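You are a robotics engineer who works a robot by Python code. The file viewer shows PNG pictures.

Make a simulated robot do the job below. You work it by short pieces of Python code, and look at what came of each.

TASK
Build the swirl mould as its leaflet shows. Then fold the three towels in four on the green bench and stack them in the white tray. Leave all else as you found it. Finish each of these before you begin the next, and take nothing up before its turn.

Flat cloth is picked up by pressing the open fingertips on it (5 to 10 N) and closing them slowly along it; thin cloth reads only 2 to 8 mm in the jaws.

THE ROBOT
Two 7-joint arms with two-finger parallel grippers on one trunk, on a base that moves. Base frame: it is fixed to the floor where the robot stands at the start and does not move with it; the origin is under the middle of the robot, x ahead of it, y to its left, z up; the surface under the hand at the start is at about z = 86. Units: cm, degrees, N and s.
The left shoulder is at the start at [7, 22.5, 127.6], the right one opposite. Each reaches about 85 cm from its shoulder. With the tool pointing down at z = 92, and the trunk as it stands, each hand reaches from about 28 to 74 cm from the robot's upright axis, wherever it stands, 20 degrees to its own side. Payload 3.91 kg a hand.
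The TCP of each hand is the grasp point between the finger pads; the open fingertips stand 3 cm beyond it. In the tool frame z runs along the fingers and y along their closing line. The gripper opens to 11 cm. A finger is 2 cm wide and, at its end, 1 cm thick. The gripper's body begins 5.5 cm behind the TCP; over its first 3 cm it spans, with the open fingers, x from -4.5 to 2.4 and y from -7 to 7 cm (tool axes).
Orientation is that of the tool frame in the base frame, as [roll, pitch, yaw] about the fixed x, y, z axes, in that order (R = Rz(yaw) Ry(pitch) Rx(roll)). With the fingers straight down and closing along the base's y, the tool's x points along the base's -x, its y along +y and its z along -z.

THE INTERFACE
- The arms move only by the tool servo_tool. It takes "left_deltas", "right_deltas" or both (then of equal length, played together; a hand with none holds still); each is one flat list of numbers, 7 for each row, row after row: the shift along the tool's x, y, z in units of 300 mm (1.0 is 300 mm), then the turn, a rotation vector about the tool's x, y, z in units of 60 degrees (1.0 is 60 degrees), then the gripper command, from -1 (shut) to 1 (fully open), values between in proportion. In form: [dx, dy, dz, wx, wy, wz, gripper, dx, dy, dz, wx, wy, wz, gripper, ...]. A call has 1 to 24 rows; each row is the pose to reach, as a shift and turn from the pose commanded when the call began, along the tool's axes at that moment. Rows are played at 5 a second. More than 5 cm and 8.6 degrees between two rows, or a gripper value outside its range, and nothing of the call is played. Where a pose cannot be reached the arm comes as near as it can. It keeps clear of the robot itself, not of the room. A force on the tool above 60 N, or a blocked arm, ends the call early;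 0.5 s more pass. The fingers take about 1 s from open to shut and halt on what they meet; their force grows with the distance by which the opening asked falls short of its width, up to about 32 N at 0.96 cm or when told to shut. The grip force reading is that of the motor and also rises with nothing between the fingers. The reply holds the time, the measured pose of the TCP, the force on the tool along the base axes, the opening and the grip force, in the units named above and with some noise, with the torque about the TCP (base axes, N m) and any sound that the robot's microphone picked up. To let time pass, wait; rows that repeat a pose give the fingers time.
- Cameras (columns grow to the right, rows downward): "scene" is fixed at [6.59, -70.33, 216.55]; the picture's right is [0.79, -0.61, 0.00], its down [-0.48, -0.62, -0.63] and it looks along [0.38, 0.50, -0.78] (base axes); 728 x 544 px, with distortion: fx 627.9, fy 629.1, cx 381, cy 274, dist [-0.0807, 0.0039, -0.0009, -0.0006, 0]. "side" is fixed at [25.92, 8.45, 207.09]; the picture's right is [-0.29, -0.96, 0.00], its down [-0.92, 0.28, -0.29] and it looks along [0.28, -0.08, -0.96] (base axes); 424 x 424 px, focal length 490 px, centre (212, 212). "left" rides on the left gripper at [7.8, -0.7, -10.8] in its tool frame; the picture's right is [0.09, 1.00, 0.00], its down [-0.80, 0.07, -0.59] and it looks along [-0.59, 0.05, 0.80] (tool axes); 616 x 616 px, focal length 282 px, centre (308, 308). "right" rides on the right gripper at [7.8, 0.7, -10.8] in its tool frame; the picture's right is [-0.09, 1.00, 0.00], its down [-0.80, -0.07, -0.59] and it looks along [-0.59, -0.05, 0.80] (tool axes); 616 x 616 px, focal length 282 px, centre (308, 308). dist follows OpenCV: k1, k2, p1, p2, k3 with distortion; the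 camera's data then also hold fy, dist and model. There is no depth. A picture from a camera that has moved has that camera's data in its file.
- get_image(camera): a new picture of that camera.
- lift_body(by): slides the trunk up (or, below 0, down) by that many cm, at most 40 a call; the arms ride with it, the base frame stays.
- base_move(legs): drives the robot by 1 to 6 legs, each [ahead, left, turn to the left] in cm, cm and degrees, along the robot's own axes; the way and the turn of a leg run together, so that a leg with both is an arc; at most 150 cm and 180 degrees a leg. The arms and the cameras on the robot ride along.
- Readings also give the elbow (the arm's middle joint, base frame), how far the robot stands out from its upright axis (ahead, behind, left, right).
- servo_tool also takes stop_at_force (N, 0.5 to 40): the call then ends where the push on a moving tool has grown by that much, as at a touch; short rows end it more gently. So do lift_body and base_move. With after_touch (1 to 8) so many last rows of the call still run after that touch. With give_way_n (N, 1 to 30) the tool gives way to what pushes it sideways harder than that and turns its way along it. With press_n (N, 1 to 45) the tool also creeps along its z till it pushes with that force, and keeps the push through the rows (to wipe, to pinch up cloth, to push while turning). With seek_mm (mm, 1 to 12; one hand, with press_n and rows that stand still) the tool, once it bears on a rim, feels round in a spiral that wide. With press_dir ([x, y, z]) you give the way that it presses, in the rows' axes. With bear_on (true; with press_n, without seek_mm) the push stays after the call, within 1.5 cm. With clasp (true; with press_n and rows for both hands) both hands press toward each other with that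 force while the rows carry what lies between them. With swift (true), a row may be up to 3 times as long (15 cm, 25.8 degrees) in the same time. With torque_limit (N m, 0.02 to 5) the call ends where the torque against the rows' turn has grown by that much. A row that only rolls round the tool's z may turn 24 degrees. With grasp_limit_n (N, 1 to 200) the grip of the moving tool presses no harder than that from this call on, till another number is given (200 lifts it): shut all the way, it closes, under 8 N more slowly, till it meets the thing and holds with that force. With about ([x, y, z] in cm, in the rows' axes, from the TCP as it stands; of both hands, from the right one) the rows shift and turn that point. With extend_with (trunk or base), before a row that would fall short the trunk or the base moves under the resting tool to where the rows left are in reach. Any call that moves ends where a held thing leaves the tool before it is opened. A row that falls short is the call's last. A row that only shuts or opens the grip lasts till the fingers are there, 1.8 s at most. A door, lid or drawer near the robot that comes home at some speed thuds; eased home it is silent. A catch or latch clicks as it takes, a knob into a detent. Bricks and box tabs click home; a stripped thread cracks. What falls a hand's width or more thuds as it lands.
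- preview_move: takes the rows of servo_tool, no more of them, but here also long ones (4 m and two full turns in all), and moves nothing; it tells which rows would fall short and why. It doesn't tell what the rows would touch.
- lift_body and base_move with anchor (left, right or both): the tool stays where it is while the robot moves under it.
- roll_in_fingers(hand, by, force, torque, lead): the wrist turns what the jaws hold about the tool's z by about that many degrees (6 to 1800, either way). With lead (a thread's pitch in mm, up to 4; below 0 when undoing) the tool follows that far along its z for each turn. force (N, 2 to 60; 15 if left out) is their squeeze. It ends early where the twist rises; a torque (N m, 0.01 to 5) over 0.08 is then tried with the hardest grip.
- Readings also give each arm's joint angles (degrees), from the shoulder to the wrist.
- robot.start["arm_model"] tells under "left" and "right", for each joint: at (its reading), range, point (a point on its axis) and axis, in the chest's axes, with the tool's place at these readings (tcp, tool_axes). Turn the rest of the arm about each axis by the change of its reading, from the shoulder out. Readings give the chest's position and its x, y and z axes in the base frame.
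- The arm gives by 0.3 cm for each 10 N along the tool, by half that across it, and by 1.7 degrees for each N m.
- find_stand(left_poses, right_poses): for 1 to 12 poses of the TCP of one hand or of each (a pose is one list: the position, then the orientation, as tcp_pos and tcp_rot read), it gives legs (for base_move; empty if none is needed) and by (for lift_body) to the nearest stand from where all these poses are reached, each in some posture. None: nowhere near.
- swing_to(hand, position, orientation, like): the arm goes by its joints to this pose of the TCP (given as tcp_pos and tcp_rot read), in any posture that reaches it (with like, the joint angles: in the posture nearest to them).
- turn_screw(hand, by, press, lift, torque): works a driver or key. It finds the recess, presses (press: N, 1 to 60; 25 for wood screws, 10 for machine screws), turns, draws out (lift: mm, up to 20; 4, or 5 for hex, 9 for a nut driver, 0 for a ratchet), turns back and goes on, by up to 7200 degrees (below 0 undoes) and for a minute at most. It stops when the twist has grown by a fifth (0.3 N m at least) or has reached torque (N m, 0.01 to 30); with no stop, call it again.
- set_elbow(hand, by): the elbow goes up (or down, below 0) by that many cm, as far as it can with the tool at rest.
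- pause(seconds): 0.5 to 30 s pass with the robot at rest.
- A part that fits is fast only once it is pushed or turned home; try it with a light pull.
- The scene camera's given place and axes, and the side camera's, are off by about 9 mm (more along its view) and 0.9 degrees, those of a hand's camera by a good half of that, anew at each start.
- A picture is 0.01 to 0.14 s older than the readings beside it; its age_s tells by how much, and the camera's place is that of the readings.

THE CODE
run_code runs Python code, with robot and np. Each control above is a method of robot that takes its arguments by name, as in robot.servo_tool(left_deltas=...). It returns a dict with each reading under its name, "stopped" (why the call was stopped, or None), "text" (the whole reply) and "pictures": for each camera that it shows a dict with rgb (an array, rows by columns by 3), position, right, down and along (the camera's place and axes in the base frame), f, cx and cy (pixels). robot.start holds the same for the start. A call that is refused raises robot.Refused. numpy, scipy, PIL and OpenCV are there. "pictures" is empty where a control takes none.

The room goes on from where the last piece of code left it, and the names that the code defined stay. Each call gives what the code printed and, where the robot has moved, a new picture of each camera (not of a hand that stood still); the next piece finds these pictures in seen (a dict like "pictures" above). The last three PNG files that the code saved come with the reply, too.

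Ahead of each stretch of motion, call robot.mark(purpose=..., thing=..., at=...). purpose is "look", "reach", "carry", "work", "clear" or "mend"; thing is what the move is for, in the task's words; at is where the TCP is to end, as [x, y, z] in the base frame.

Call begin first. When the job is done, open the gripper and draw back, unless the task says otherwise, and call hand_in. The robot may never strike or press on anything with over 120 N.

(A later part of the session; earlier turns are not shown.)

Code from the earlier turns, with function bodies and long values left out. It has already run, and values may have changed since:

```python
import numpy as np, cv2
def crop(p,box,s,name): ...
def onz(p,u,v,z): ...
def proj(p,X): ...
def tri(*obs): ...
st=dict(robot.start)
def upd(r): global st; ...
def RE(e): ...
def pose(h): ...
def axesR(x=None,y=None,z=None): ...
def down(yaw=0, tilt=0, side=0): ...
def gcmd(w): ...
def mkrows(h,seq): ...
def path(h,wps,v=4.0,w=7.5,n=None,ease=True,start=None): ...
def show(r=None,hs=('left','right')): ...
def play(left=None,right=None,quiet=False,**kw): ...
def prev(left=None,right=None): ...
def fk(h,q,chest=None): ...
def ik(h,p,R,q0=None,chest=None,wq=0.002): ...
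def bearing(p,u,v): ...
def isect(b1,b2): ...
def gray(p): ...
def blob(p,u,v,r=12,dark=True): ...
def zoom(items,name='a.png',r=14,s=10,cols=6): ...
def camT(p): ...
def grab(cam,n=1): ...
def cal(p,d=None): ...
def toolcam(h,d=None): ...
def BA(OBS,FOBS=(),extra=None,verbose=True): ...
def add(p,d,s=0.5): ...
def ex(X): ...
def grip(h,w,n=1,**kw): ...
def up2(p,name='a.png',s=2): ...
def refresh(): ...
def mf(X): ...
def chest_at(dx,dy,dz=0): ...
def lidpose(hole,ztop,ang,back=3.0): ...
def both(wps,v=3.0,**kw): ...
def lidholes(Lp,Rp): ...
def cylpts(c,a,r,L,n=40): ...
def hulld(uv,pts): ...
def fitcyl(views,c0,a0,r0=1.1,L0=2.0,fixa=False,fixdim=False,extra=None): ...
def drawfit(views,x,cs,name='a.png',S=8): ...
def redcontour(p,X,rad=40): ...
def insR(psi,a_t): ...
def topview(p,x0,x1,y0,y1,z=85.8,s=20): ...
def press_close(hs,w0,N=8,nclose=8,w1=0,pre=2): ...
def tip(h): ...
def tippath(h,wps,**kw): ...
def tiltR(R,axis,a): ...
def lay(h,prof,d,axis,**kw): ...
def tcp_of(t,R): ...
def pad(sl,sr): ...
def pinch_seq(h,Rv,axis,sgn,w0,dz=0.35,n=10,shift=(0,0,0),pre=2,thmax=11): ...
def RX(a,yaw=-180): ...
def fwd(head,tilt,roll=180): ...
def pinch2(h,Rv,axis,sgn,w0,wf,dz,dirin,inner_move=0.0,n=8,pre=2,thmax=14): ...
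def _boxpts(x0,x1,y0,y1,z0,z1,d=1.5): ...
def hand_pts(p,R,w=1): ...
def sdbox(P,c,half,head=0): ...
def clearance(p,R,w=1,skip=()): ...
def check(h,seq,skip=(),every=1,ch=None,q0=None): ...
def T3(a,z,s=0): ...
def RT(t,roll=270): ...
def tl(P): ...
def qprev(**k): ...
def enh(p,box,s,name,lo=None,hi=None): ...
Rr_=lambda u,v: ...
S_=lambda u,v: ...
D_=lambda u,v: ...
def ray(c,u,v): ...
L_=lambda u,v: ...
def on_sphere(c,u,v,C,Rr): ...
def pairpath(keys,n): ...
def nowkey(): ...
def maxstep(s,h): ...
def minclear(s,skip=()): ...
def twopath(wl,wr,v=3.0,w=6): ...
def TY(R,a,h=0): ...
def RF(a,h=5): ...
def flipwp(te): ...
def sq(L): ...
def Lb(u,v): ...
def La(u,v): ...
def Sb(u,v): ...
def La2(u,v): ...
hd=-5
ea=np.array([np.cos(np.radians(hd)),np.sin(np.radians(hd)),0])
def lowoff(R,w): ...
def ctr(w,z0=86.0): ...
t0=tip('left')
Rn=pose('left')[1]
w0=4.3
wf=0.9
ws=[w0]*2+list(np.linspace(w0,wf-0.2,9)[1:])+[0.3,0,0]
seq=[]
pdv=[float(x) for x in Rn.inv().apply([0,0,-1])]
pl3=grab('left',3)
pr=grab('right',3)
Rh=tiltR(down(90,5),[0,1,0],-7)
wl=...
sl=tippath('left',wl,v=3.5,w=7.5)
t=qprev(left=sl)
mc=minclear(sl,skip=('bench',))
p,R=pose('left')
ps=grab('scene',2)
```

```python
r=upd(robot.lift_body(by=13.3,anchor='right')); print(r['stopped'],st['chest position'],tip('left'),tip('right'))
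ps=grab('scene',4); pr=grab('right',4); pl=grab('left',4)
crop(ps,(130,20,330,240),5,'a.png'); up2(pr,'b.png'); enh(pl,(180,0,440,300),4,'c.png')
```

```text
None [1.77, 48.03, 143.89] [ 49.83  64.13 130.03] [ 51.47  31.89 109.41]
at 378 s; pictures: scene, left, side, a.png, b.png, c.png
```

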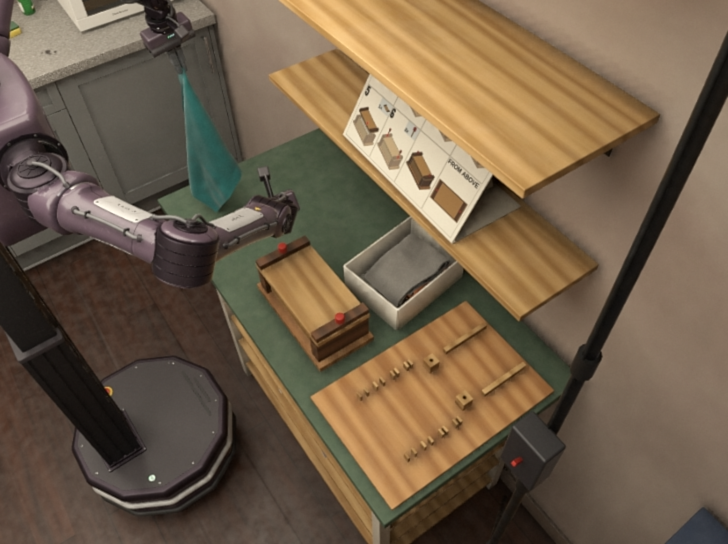

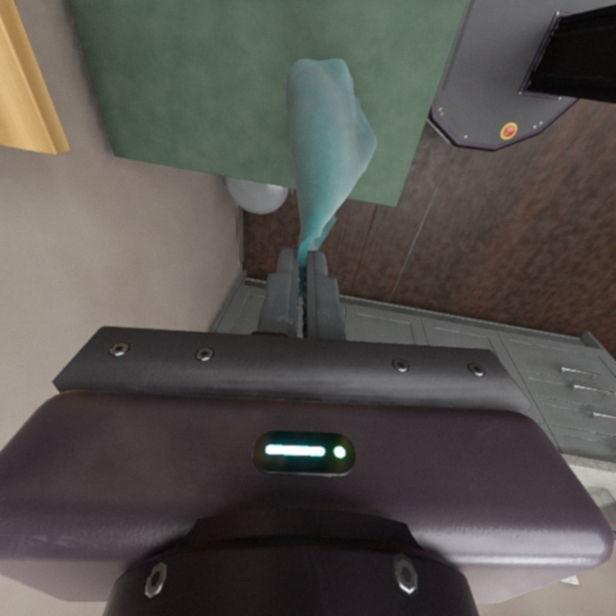

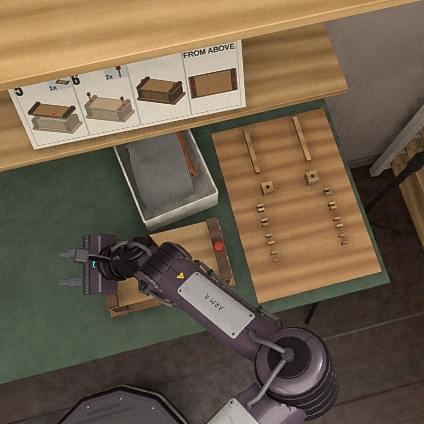

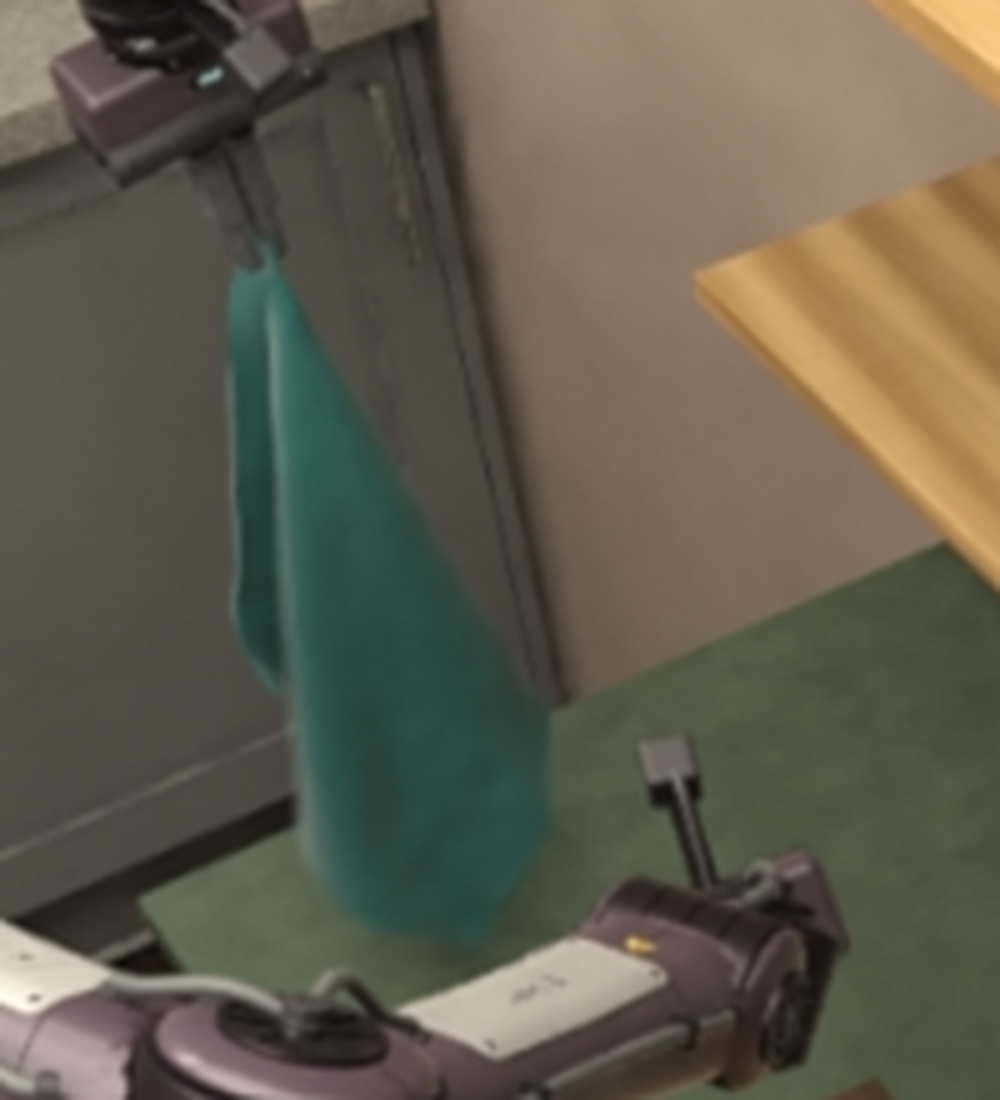

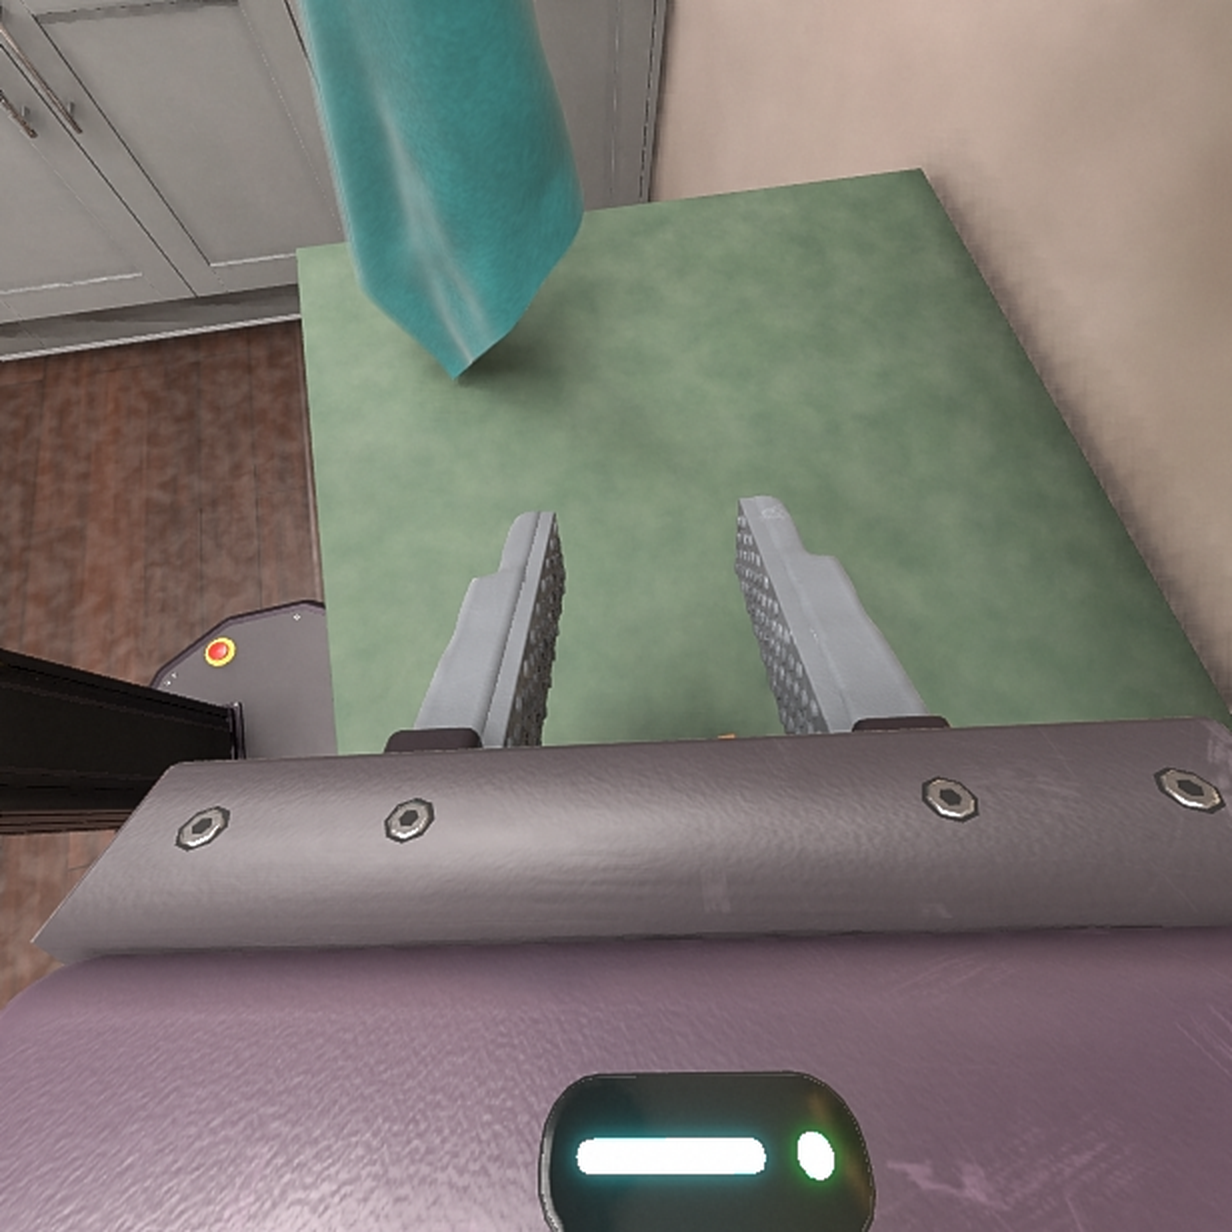

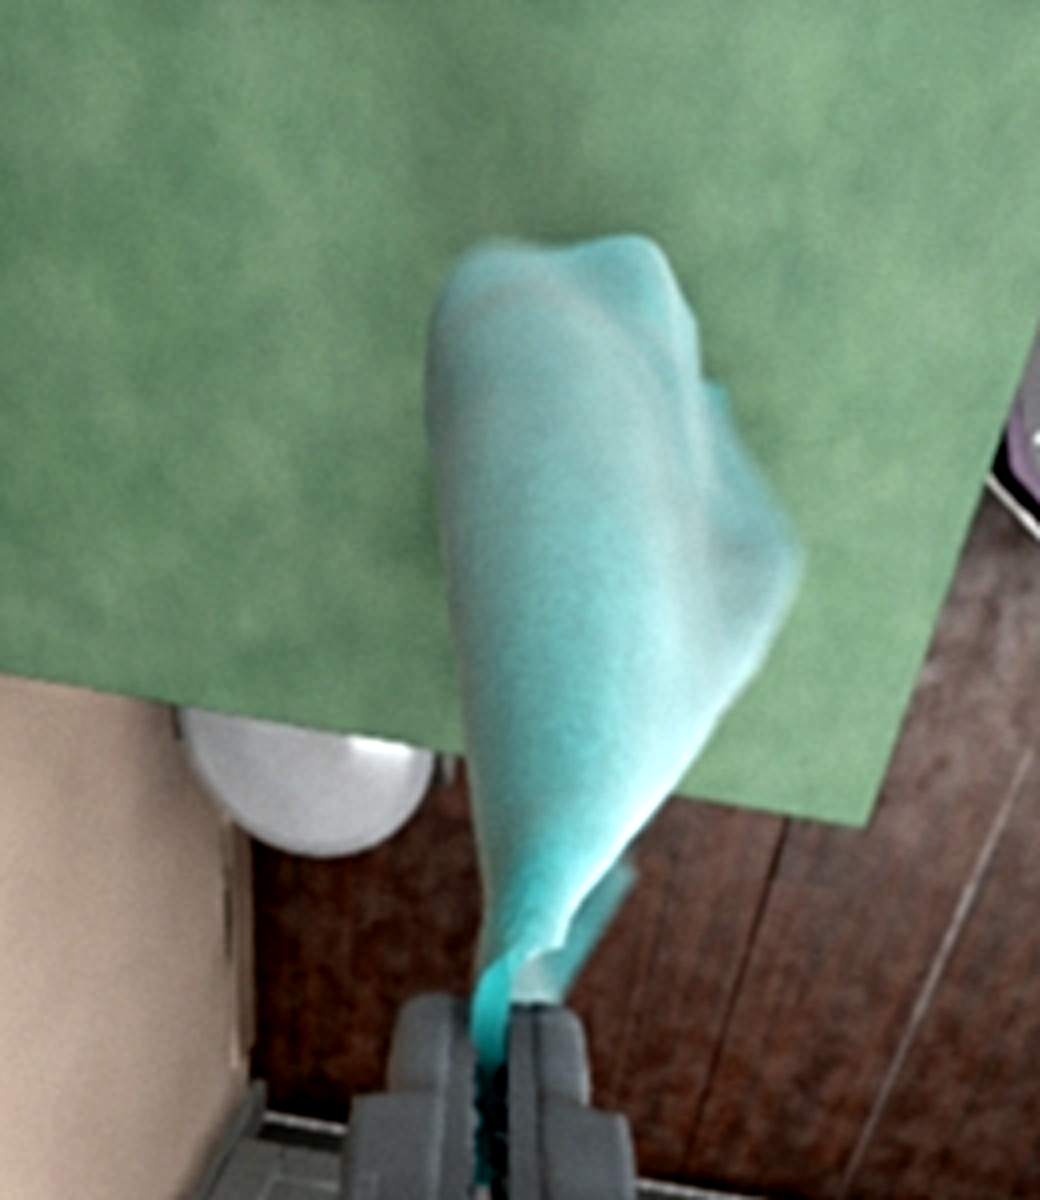

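```python
ps=grab('scene',5); pr=grab('right',4); pl=grab('left',5)
enh(ps,(160,60,260,225),8,'a.png',lo=20,hi=130); enh(pr,(130,0,320,210),6,'b.png'); enh(pl,(260,40,400,280),5,'c.png')
```

```text
at 382 s; pictures: a.png, b.png, c.png
```

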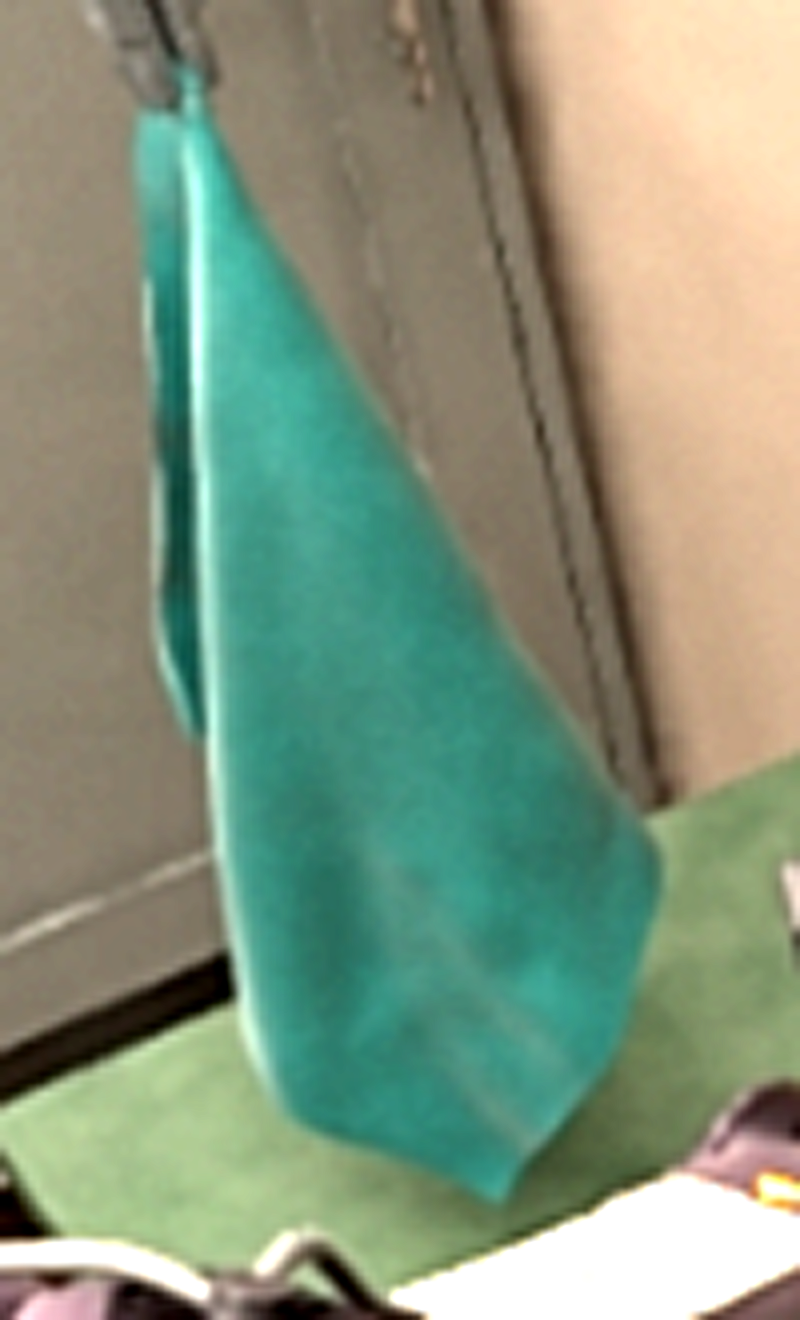

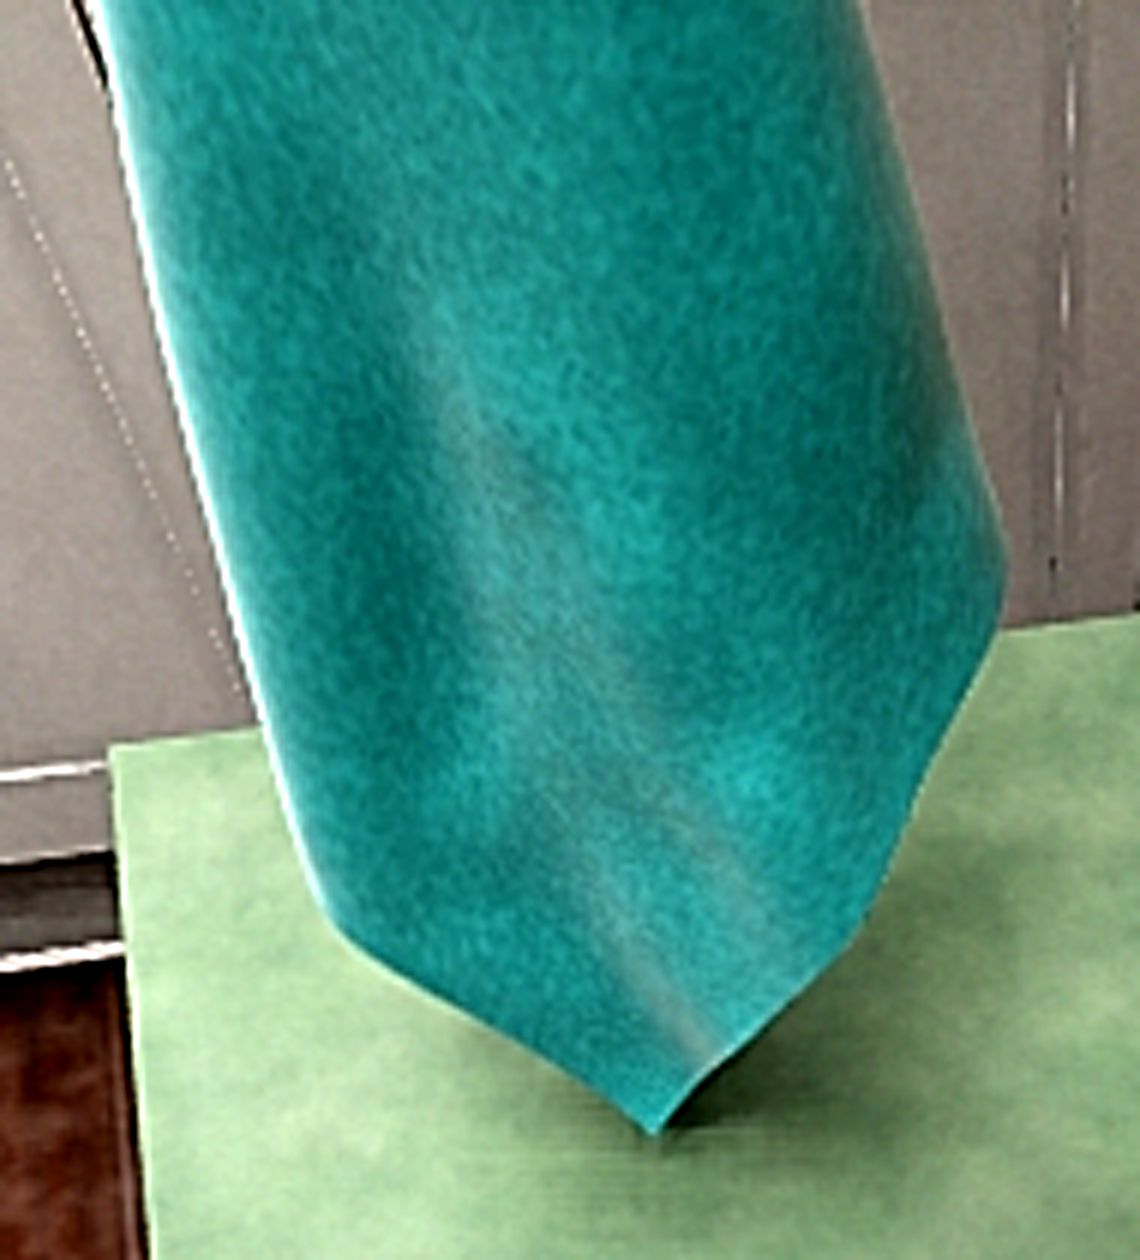

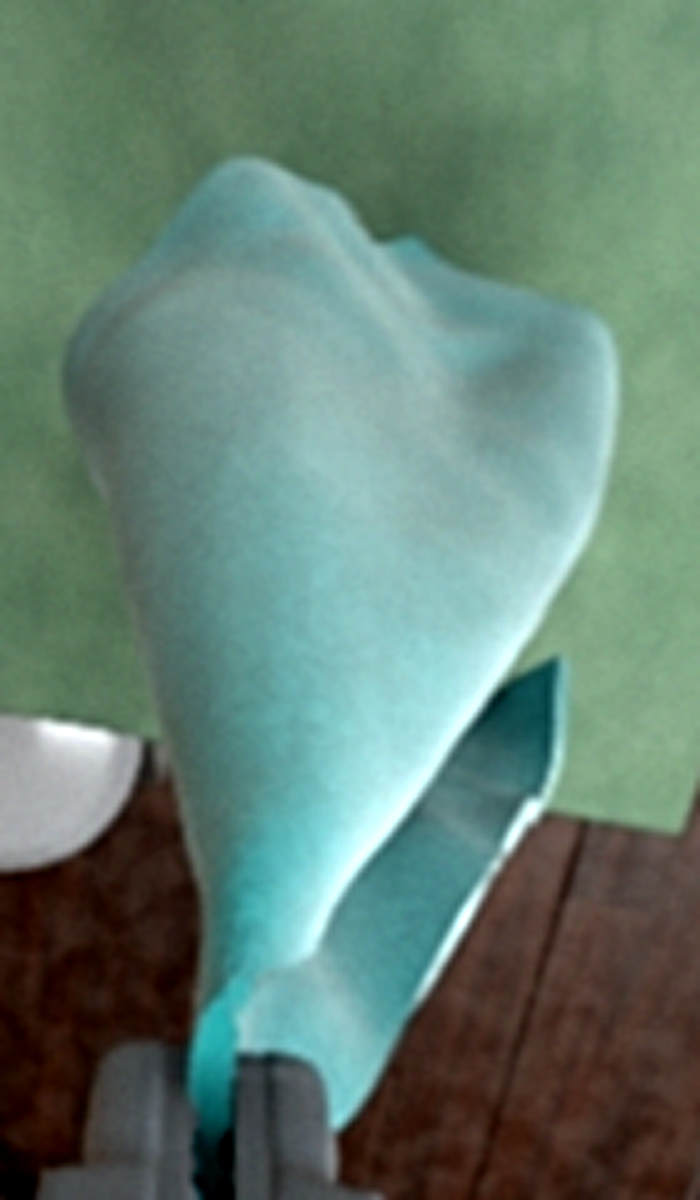

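```python
c=cal(ps); h=cal(pr); l=cal(pl); A=tip('left')
def S(u,v): return (c,160+u/8,60+v/8)
def H(u,v): return (h,130+u/6,v/6)
def L(u,v): return (l,260+u/5,40+v/5)
for nm,o in dict(bottom=(S(500,1200),H(655,1135),L(412,238)),bendL=(S(290,1118),H(345,935),L(600,318)),bendR=(S(662,870),H(1008,575)),mid=(S(612,1060),H(858,935),L(330,190)),short=(S(195,740),L(557,658)),shortb=(S(160,620),L(540,800))).items():
    X,e=tri(*o); print(nm,X,e,round(float(np.linalg.norm(X-A)),1))
print(A)
```

```text
bottom [48.74 58.06 87.02] [0.3, 0.71, 0.93] 43.5
bendL [43.04 59.16 93.52] [0.84, 0.45, 0.93] 37.5
bendR [ 55.97  54.25 101.87] [0.24, 0.24] 30.5
mid [52.94 56.76 92.7 ] [0.44, 0.6, 0.9] 38.2
short [ 44.5   64.6  106.51] [0.03, 0.03] 24.1
shortb [ 44.83  66.55 110.25] [0.31, 0.31] 20.5
[ 49.83  64.13 130.03]
at 382 s; pictures: none, as the robot has not moved
```

```python
print([on_sphere(*L(97,490),A,rr).round(1) for rr in (30,35)])
pl=grab('left',8); enh(pl,(262,90,312,200),11,'a.png')
for zz in (130,133,135):
    for yaw in (90,200,290,330):
        R=tiltR(down(yaw),[0,1,0],-7)
        qq,err,pts=ik('left',tcp_of((50,64,zz),R),R,np.array(st['left_joint angles'])+[0,0,0,0,0,0,yaw-90],chest_at(0,0,0))
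        c_=clearance(tcp_of((50,64,zz),R),R)
        print(zz,yaw,qq.round(),err,round(float(c_['upshelf']),1),round(float(c_['shelf']),1))
```

```text
[array([ 56.9,  63.5, 100.9]), array([57.8, 64.4, 96. ])]
130 90 [ 139.   33. -124.  106.  -72.   30. -112.] 0.0 10.1 22.6
130 200 [ 139.   33. -124.  106.  -72.   30.   -2.] 0.0 10.1 22.6
130 290 [ 139.   33. -124.  106.  -72.   30.   88.] 0.0 10.1 22.4
130 330 [ 139.   33. -124.  106.  -72.   30.  128.] 0.0 10.2 22.6
133 90 [ 142.   32. -124.  104.  -74.   34. -114.] 0.0 9.8 24.1
133 200 [ 142.   32. -124.  104.  -74.   34.   -4.] 0.0 7.5 24.1
133 290 [ 142.   32. -124.  104.  -74.   34.   86.] 0.0 9.8 23.9
133 330 [ 142.   32. -124.  104.  -74.   34.  126.] 0.0 9.8 24.1
135 90 [ 143.   31. -123.  102.  -76.   36. -116.] 0.0 9.6 25.2
135 200 [ 144.   31. -123.  102.  -76.   36.   -6.] 0.0 6.0 25.3
135 290 [ 144.   31. -123.  102.  -76.   36.   84.] 0.0 8.8 25.1
135 330 [ 144.   31. -123.  102.  -76.   36.  124.] 0.0 9.6 25.2
at 385 s; pictures: a.png
```

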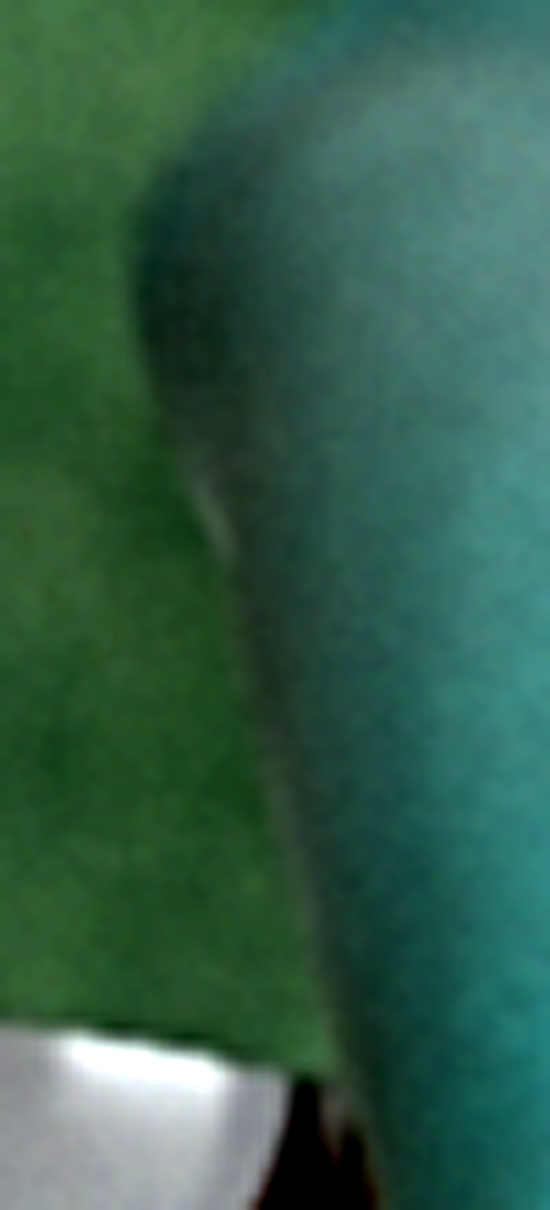

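```python
def RL(yaw,t=0): return tiltR(down(yaw,t),[0,1,0],-7)
wl=[((50,64,132.5),RL(155,3),0),((50,64,133.7),RL(220,0),0),((50,64,134),RL(280,0),0)]
sl=tippath('left',wl,v=3,w=8.4,n=24)
t=qprev(left=sl); mc=minclear(sl); print(len(sl),maxstep(sl,'left'),t,mc)
if maxstep(sl,'left')[1]>8.5:
    sl=tippath('left',wl,v=3,w=8.0); print(len(sl),maxstep(sl,'left'))
assert 'every row' in t
play(left=sl)
upd(robot.pause(seconds=2.0))
ps=grab('scene',4); pr=grab('right',4); pl=grab('left',4)
enh(ps,(150,45,260,225),7,'a.png',lo=20,hi=130); enh(pr,(110,0,330,210),5,'b.png'); enh(pl,(200,20,420,300),4,'c.png')
```

```text
24 [0.4 8.4] left hand would fall short: row 22, 23, 24 (row 22: joint 3, 7 at its end (1 is at the shoulder); short by 0.1 {}
Traceback (most recent call last):
  File "code175", line 7, in <module>
    assert 'every row' in t
           ^^^^^^^^^^^^^^^^
AssertionError
at 386 s; pictures: scene, side
```

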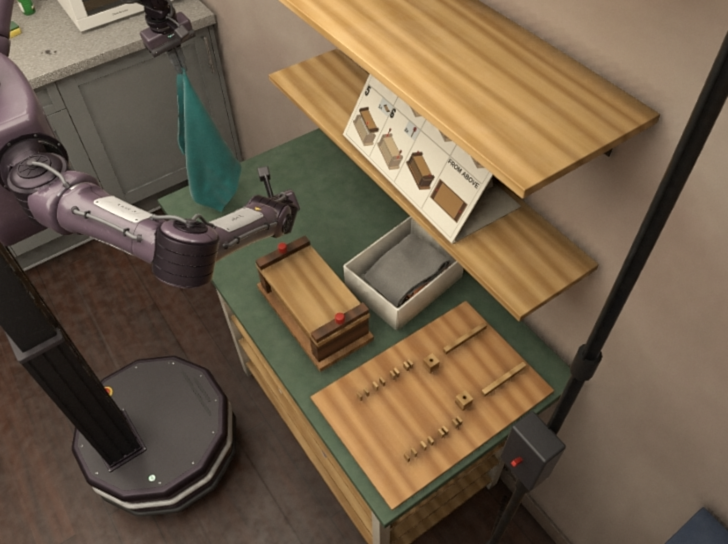

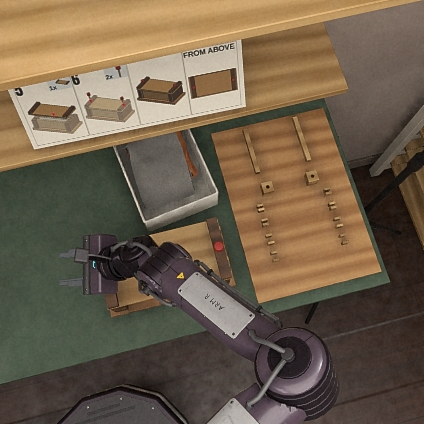

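```python
rows=np.array(mkrows('left',sl)).reshape(-1,7); print((rows[-5:,3:6]*60).round())
for i in range(1,len(rows)):
    v=rows[i,3:6]*60; n_=np.linalg.norm(v)
    if n_>90 and v@(rows[i-1,3:6])<0: rows[i,3:6]=(v-v/n_*360)/60
print((rows[-5:,3:6]*60).round())
t=robot.preview_move(left_deltas=[float(x) for x in rows.ravel()])['text']; print(t[:200])
assert 'every row' in t
r=upd(robot.servo_tool(left_deltas=[float(x) for x in rows.ravel()])); show(r,['left'])
upd(robot.pause(seconds=2.0))
ps=grab('scene',4); pr=grab('right',4); pl=grab('left',4)
enh(ps,(150,45,260,225),7,'a.png',lo=20,hi=130); enh(pr,(110,0,330,210),5,'b.png'); enh(pl,(200,20,420,300),4,'c.png')
```

```text
[[  -7.    1. -164.]
 [  -7.    1. -172.]
 [   7.   -0.  179.]
 [   7.    0.  173.]
 [   7.    0.  170.]]
[[  -7.    1. -164.]
 [  -7.    1. -172.]
 [  -8.    0. -180.]
 [  -8.   -0. -187.]
 [  -8.   -0. -189.]]
every row is in reach
left p [49.61, 63.99, 136.99] rot [172.9, 1.2, 99.6] F [0.2, 0.0, 0.4] T [-0.06, -0.04, -0.01] w 0.26 gf 32.0 J [143.8, 32.3, -123.6, 105.0, -74.6, 35.1, 76.0] el [24.9, 85.1, 164.4]
  | left joints allow a turn about the tool's z of: [250.0, -100.0]
at 394 s; pictures: scene, left, side, a.png, b.png, c.png
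```

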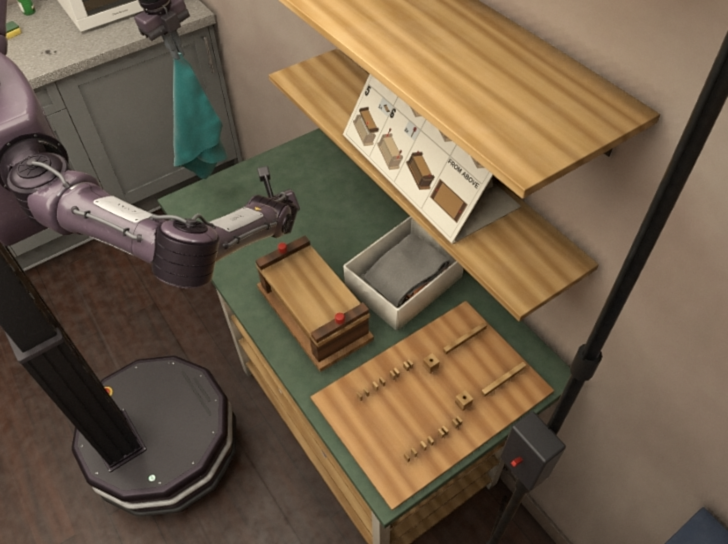

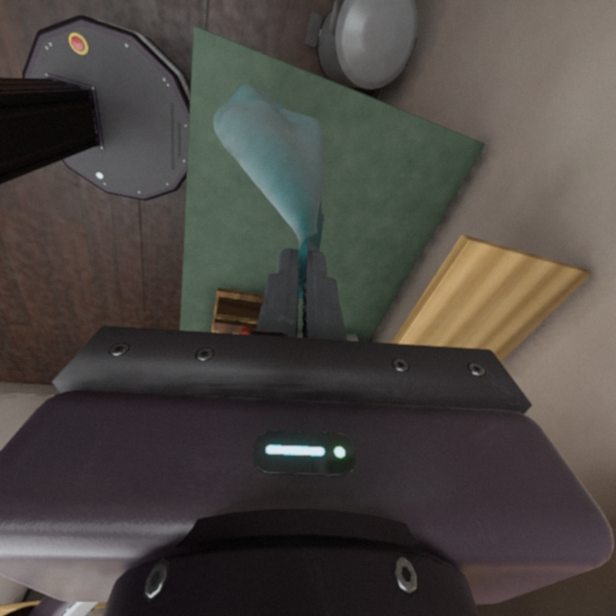

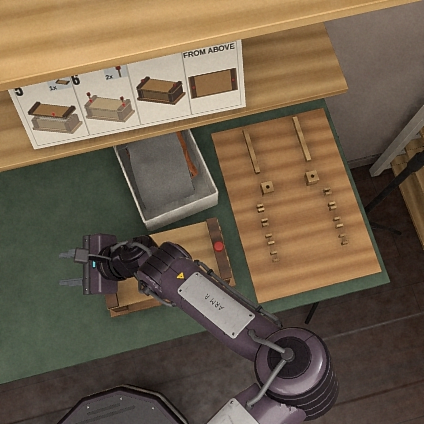

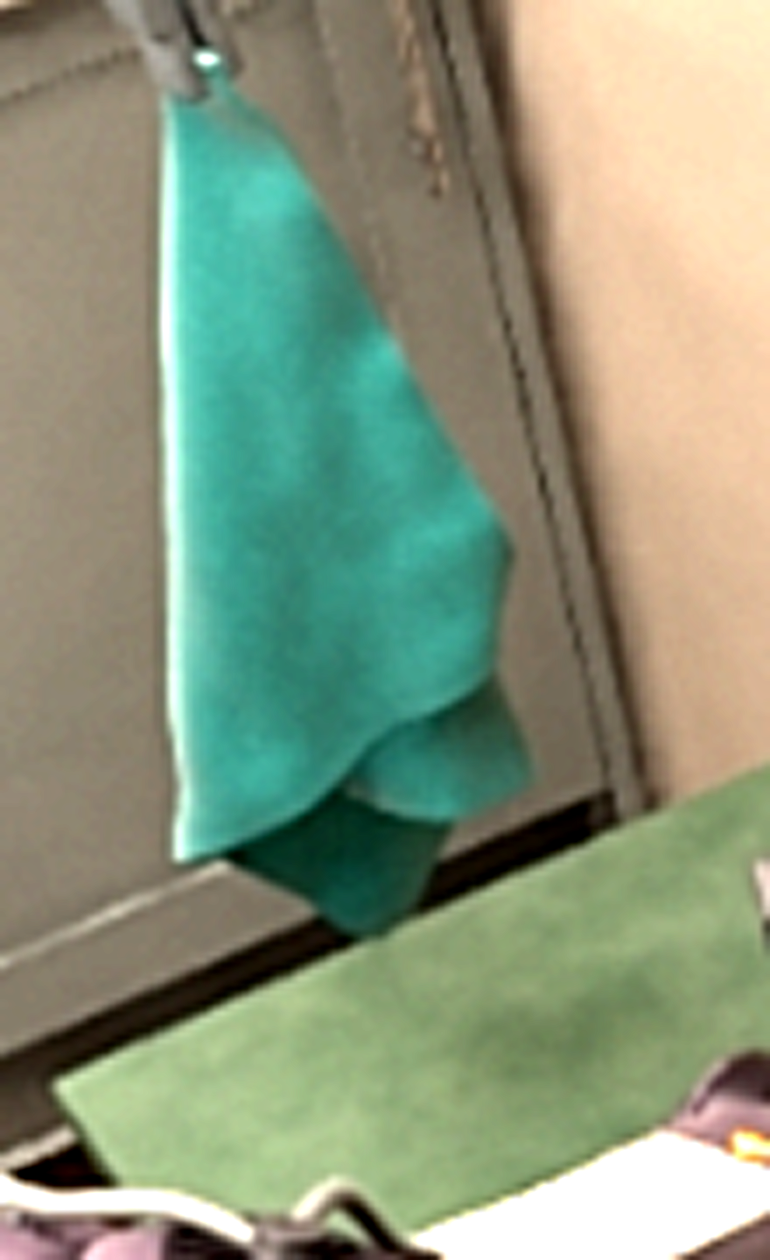

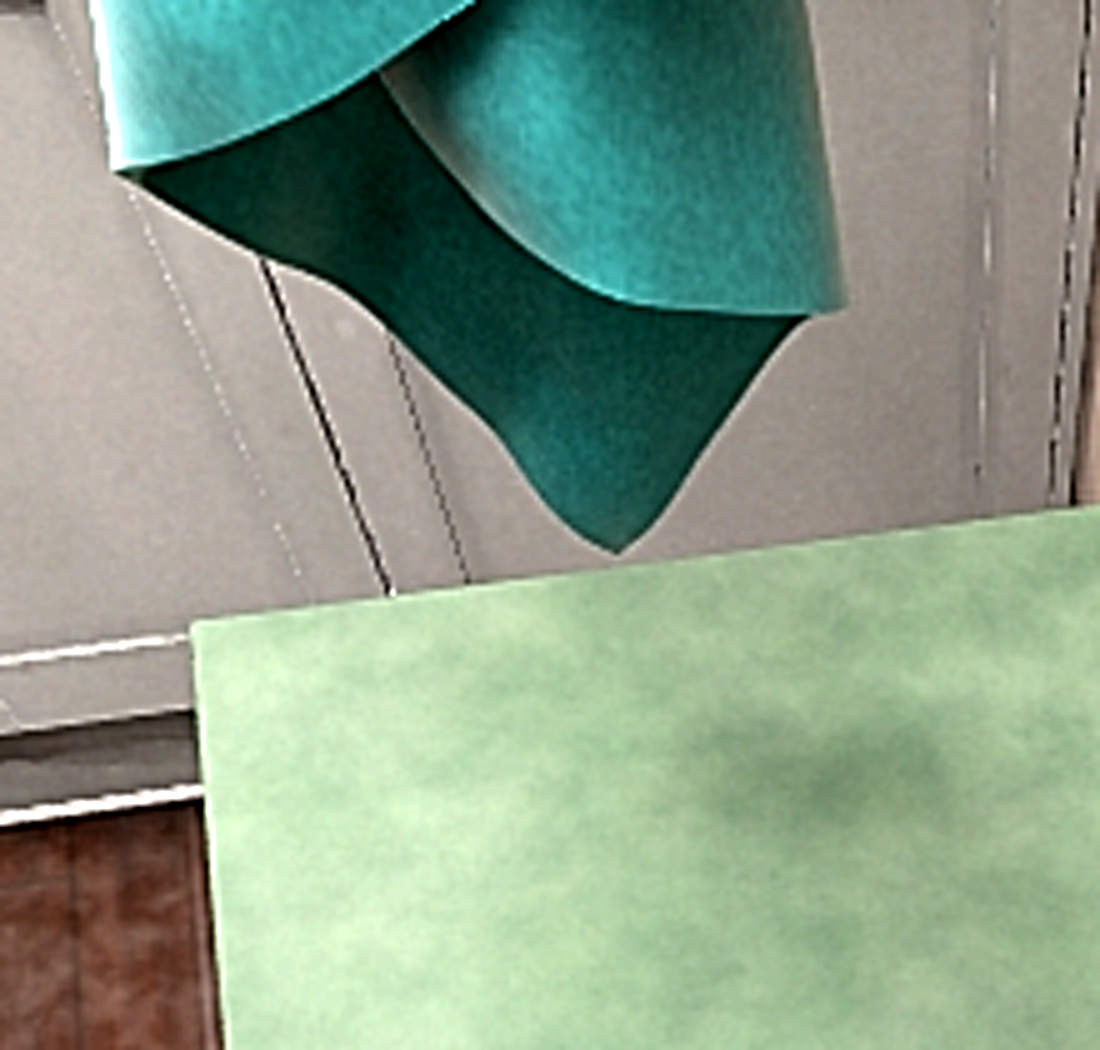

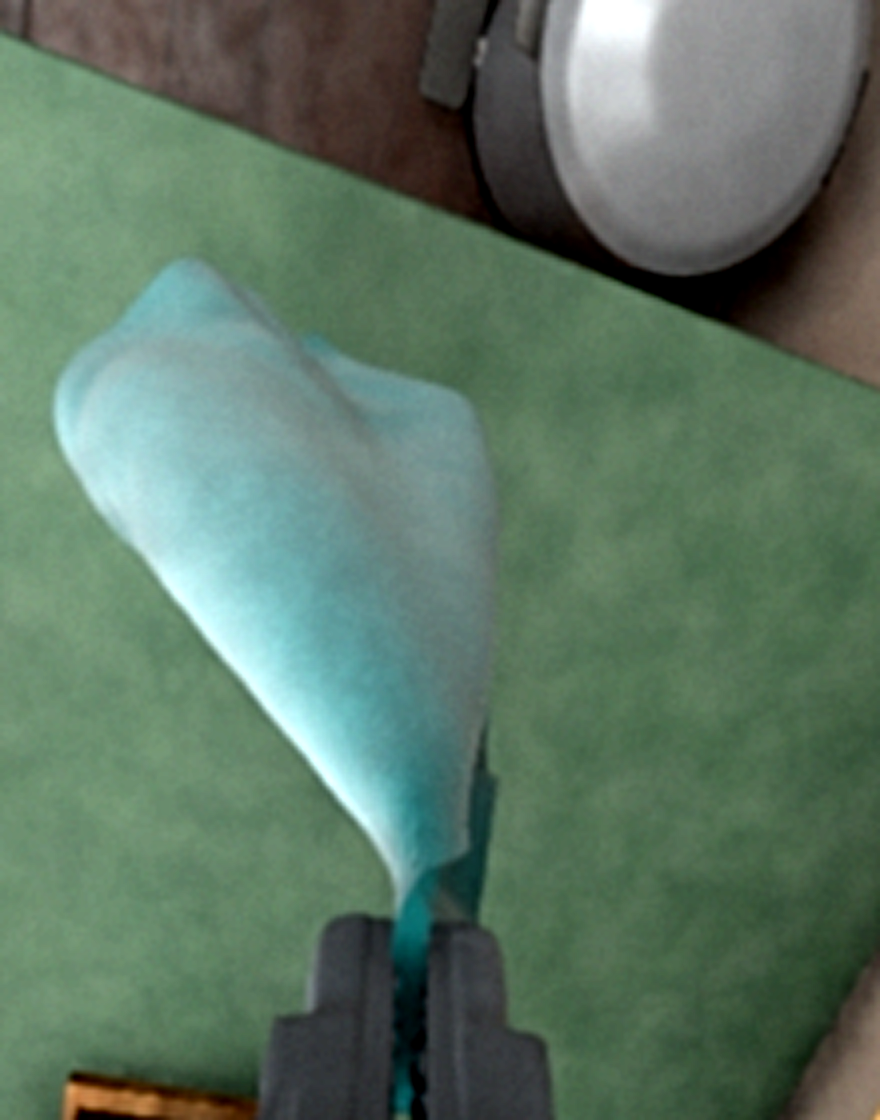

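```python
ps=grab('scene',6); pr=grab('right',4)
enh(ps,(165,125,235,185),14,'a.png',lo=15,hi=120); enh(pr,(120,0,290,120),7,'b.png')
c=cal(ps); h=cal(pr); A=tip('left'); print(A,h['position'])
def S(u,v): return (c,150+u/7,45+v/7)
def H(u,v): return (h,110+u/5,v/5)
for nm,o in dict(bottom=(S(370,937),H(620,552)),rb=(S(532,785),H(845,305)),lb=(S(180,860),H(120,172))).items():
    X,e=tri(*o); print(nm,X,e,round(float(np.linalg.norm(X-A)),1))
```

```text
[ 50.    63.98 134.04] [ 48.51  26.15 122.26]
bottom [50.32 74.12 86.83] [0.13, 0.13] 48.3
rb [56.45 65.78 98.09] [0.43, 0.43] 36.6
lb [ 41.39  65.66 102.38] [0.27, 0.27] 32.9
at 395 s; pictures: a.png, b.png
```

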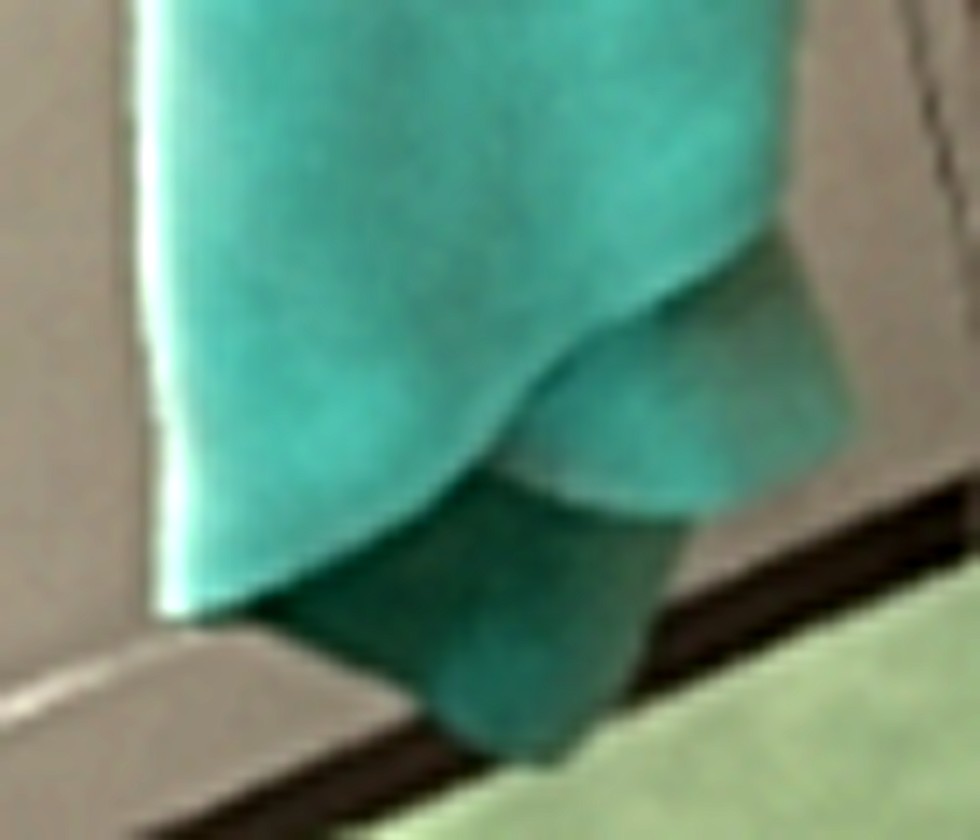

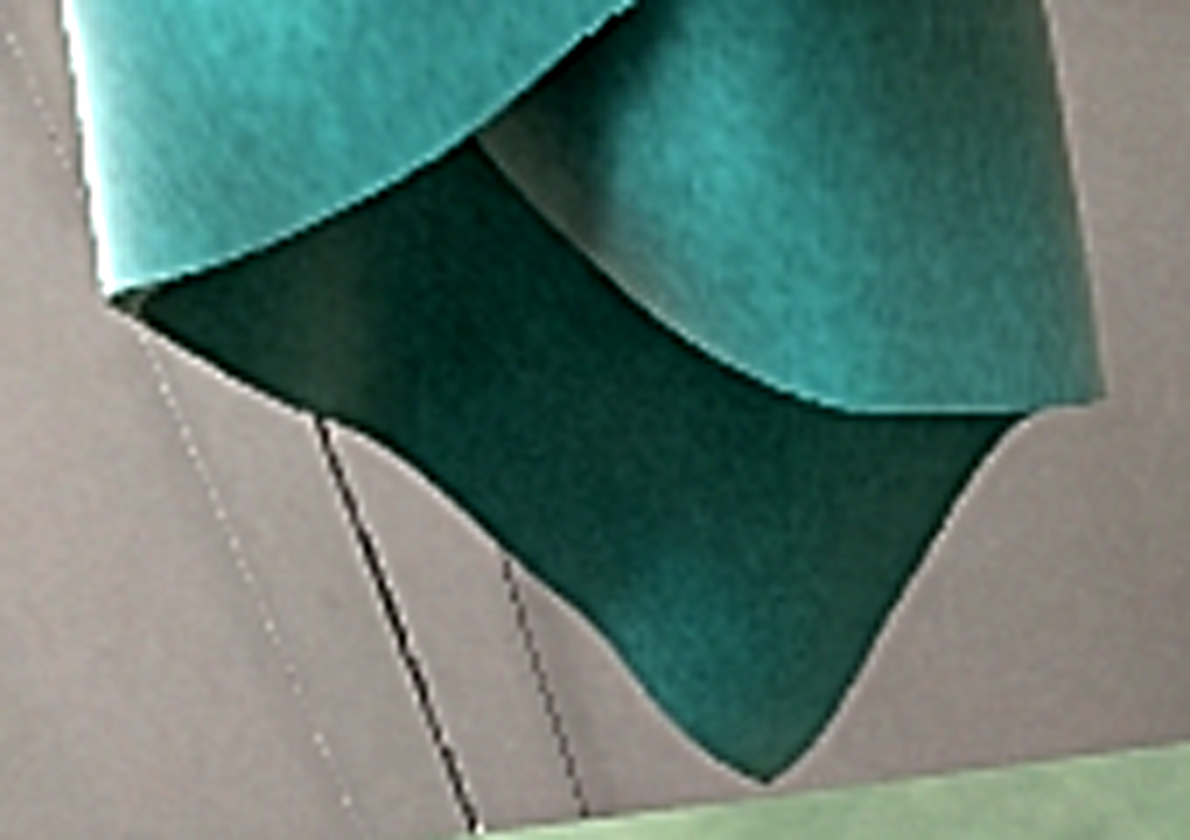

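```python
for tt in (45,55,65,75):
    wl=[((50,64,134),RL(280,tt),0)]
    sl=tippath('left',wl,v=3,w=6)
    print(tt,len(sl),qprev(left=sl),minclear(sl))
    q=check('left',sl,every=20)
wr=[((52,39,105.5),fwd(82,66,183),4.5),((52.5,45,101.5),fwd(88,75,180),4.5)]
sr=tippath('right',wr,v=2,w=4)
print(len(sr),qprev(right=sr),minclear(sr)); q=check('right',sr,every=4)
```

```text
45 9 every row is in reach {}
0 [ 50.  64. 134.] [('upshelf', np.float64(9.9)), ('shelf', np.float64(24.6))] q [ 143.   35. -124.  105.  -73.   35.   75.] err 0.0 el [ 25.  86. 164.]
8 [ 50.  64. 134.] [('upshelf', np.float64(14.2)), ('shelf', np.float64(24.4))] q [ 135.   71. -122.  114.  -47.   36.   68.] err 0.0 el [ 17.  98. 151.]
55 11 every row is in reach {}
0 [ 50.  64. 134.] [('upshelf', np.float64(9.9)), ('shelf', np.float64(24.6))] q [ 143.   35. -124.  105.  -73.   35.   75.] err 0.0 el [ 25.  86. 164.]
10 [ 50.  64. 134.] [('upshelf', np.float64(16.0)), ('shelf', np.float64(24.3))] q [ 131.   77. -124.  114.  -38.   39.   67.] err 0.0 el [ 16. 100. 149.]
65 13 every row is in reach {}
0 [ 50.  64. 134.] [('upshelf', np.float64(9.9)), ('shelf', np.float64(24.6))] q [ 143.   35. -124.  105.  -73.   35.   75.] err 0.0 el [ 25.  86. 164.]
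12 [ 50.  64. 134.] [('upshelf', np.float64(17.4)), ('shelf', np.float64(24.2))] q [ 126.   81. -125.  114.  -27.   43.   66.] err 0.0 el [ 14. 100. 147.]
75 14 every row is in reach {}
0 [ 50.  64. 134.] [('upshelf', np.float64(9.9)), ('shelf', np.float64(24.6))] q [ 143.   35. -124.  105.  -73.   35.   75.] err 0.0 el [ 25.  86. 164.]
13 [ 50.  64. 134.] [('upshelf', np.float64(18.8)), ('shelf', np.float64(23.9))] q [ 120.   83. -127.  113.  -12.   48.   68.] err 0.0 el [ 14. 100. 146.]
10 every row is in reach {'mould': 1.9, 'peg1': 0.2}
0 [ 51.5  32.8 109.1] [('peg1', np.float64(9.9)), ('mould', np.float64(11.1))] q [  88.   65. -122.  100.  -10.   28. -128.] err 0.0 el [ 22.  -1. 142.]
4 [ 52.   38.9 105.5] [('peg1', np.float64(5.5)), ('mould', np.float64(7.1))] q [  75.   52. -118.   87.    2.   38. -125.] err 0.0 el [ 27.   3. 138.]
8 [ 52.5  44.5 101.9] [('peg1', np.float64(0.7)), ('mould', np.float64(2.5))] q [  62.   39. -112.   70.    9.   49. -122.] err 0.0 el [ 29.   8. 132.]
9 [ 52.5  45.  101.5] [('peg1', np.float64(0.2)), ('mould', np.float64(1.9))] q [  61.   37. -111.   68.   10.   50. -122.] err 0.0 el [ 30.   9. 131.]
at 395 s; pictures: scene, side
```

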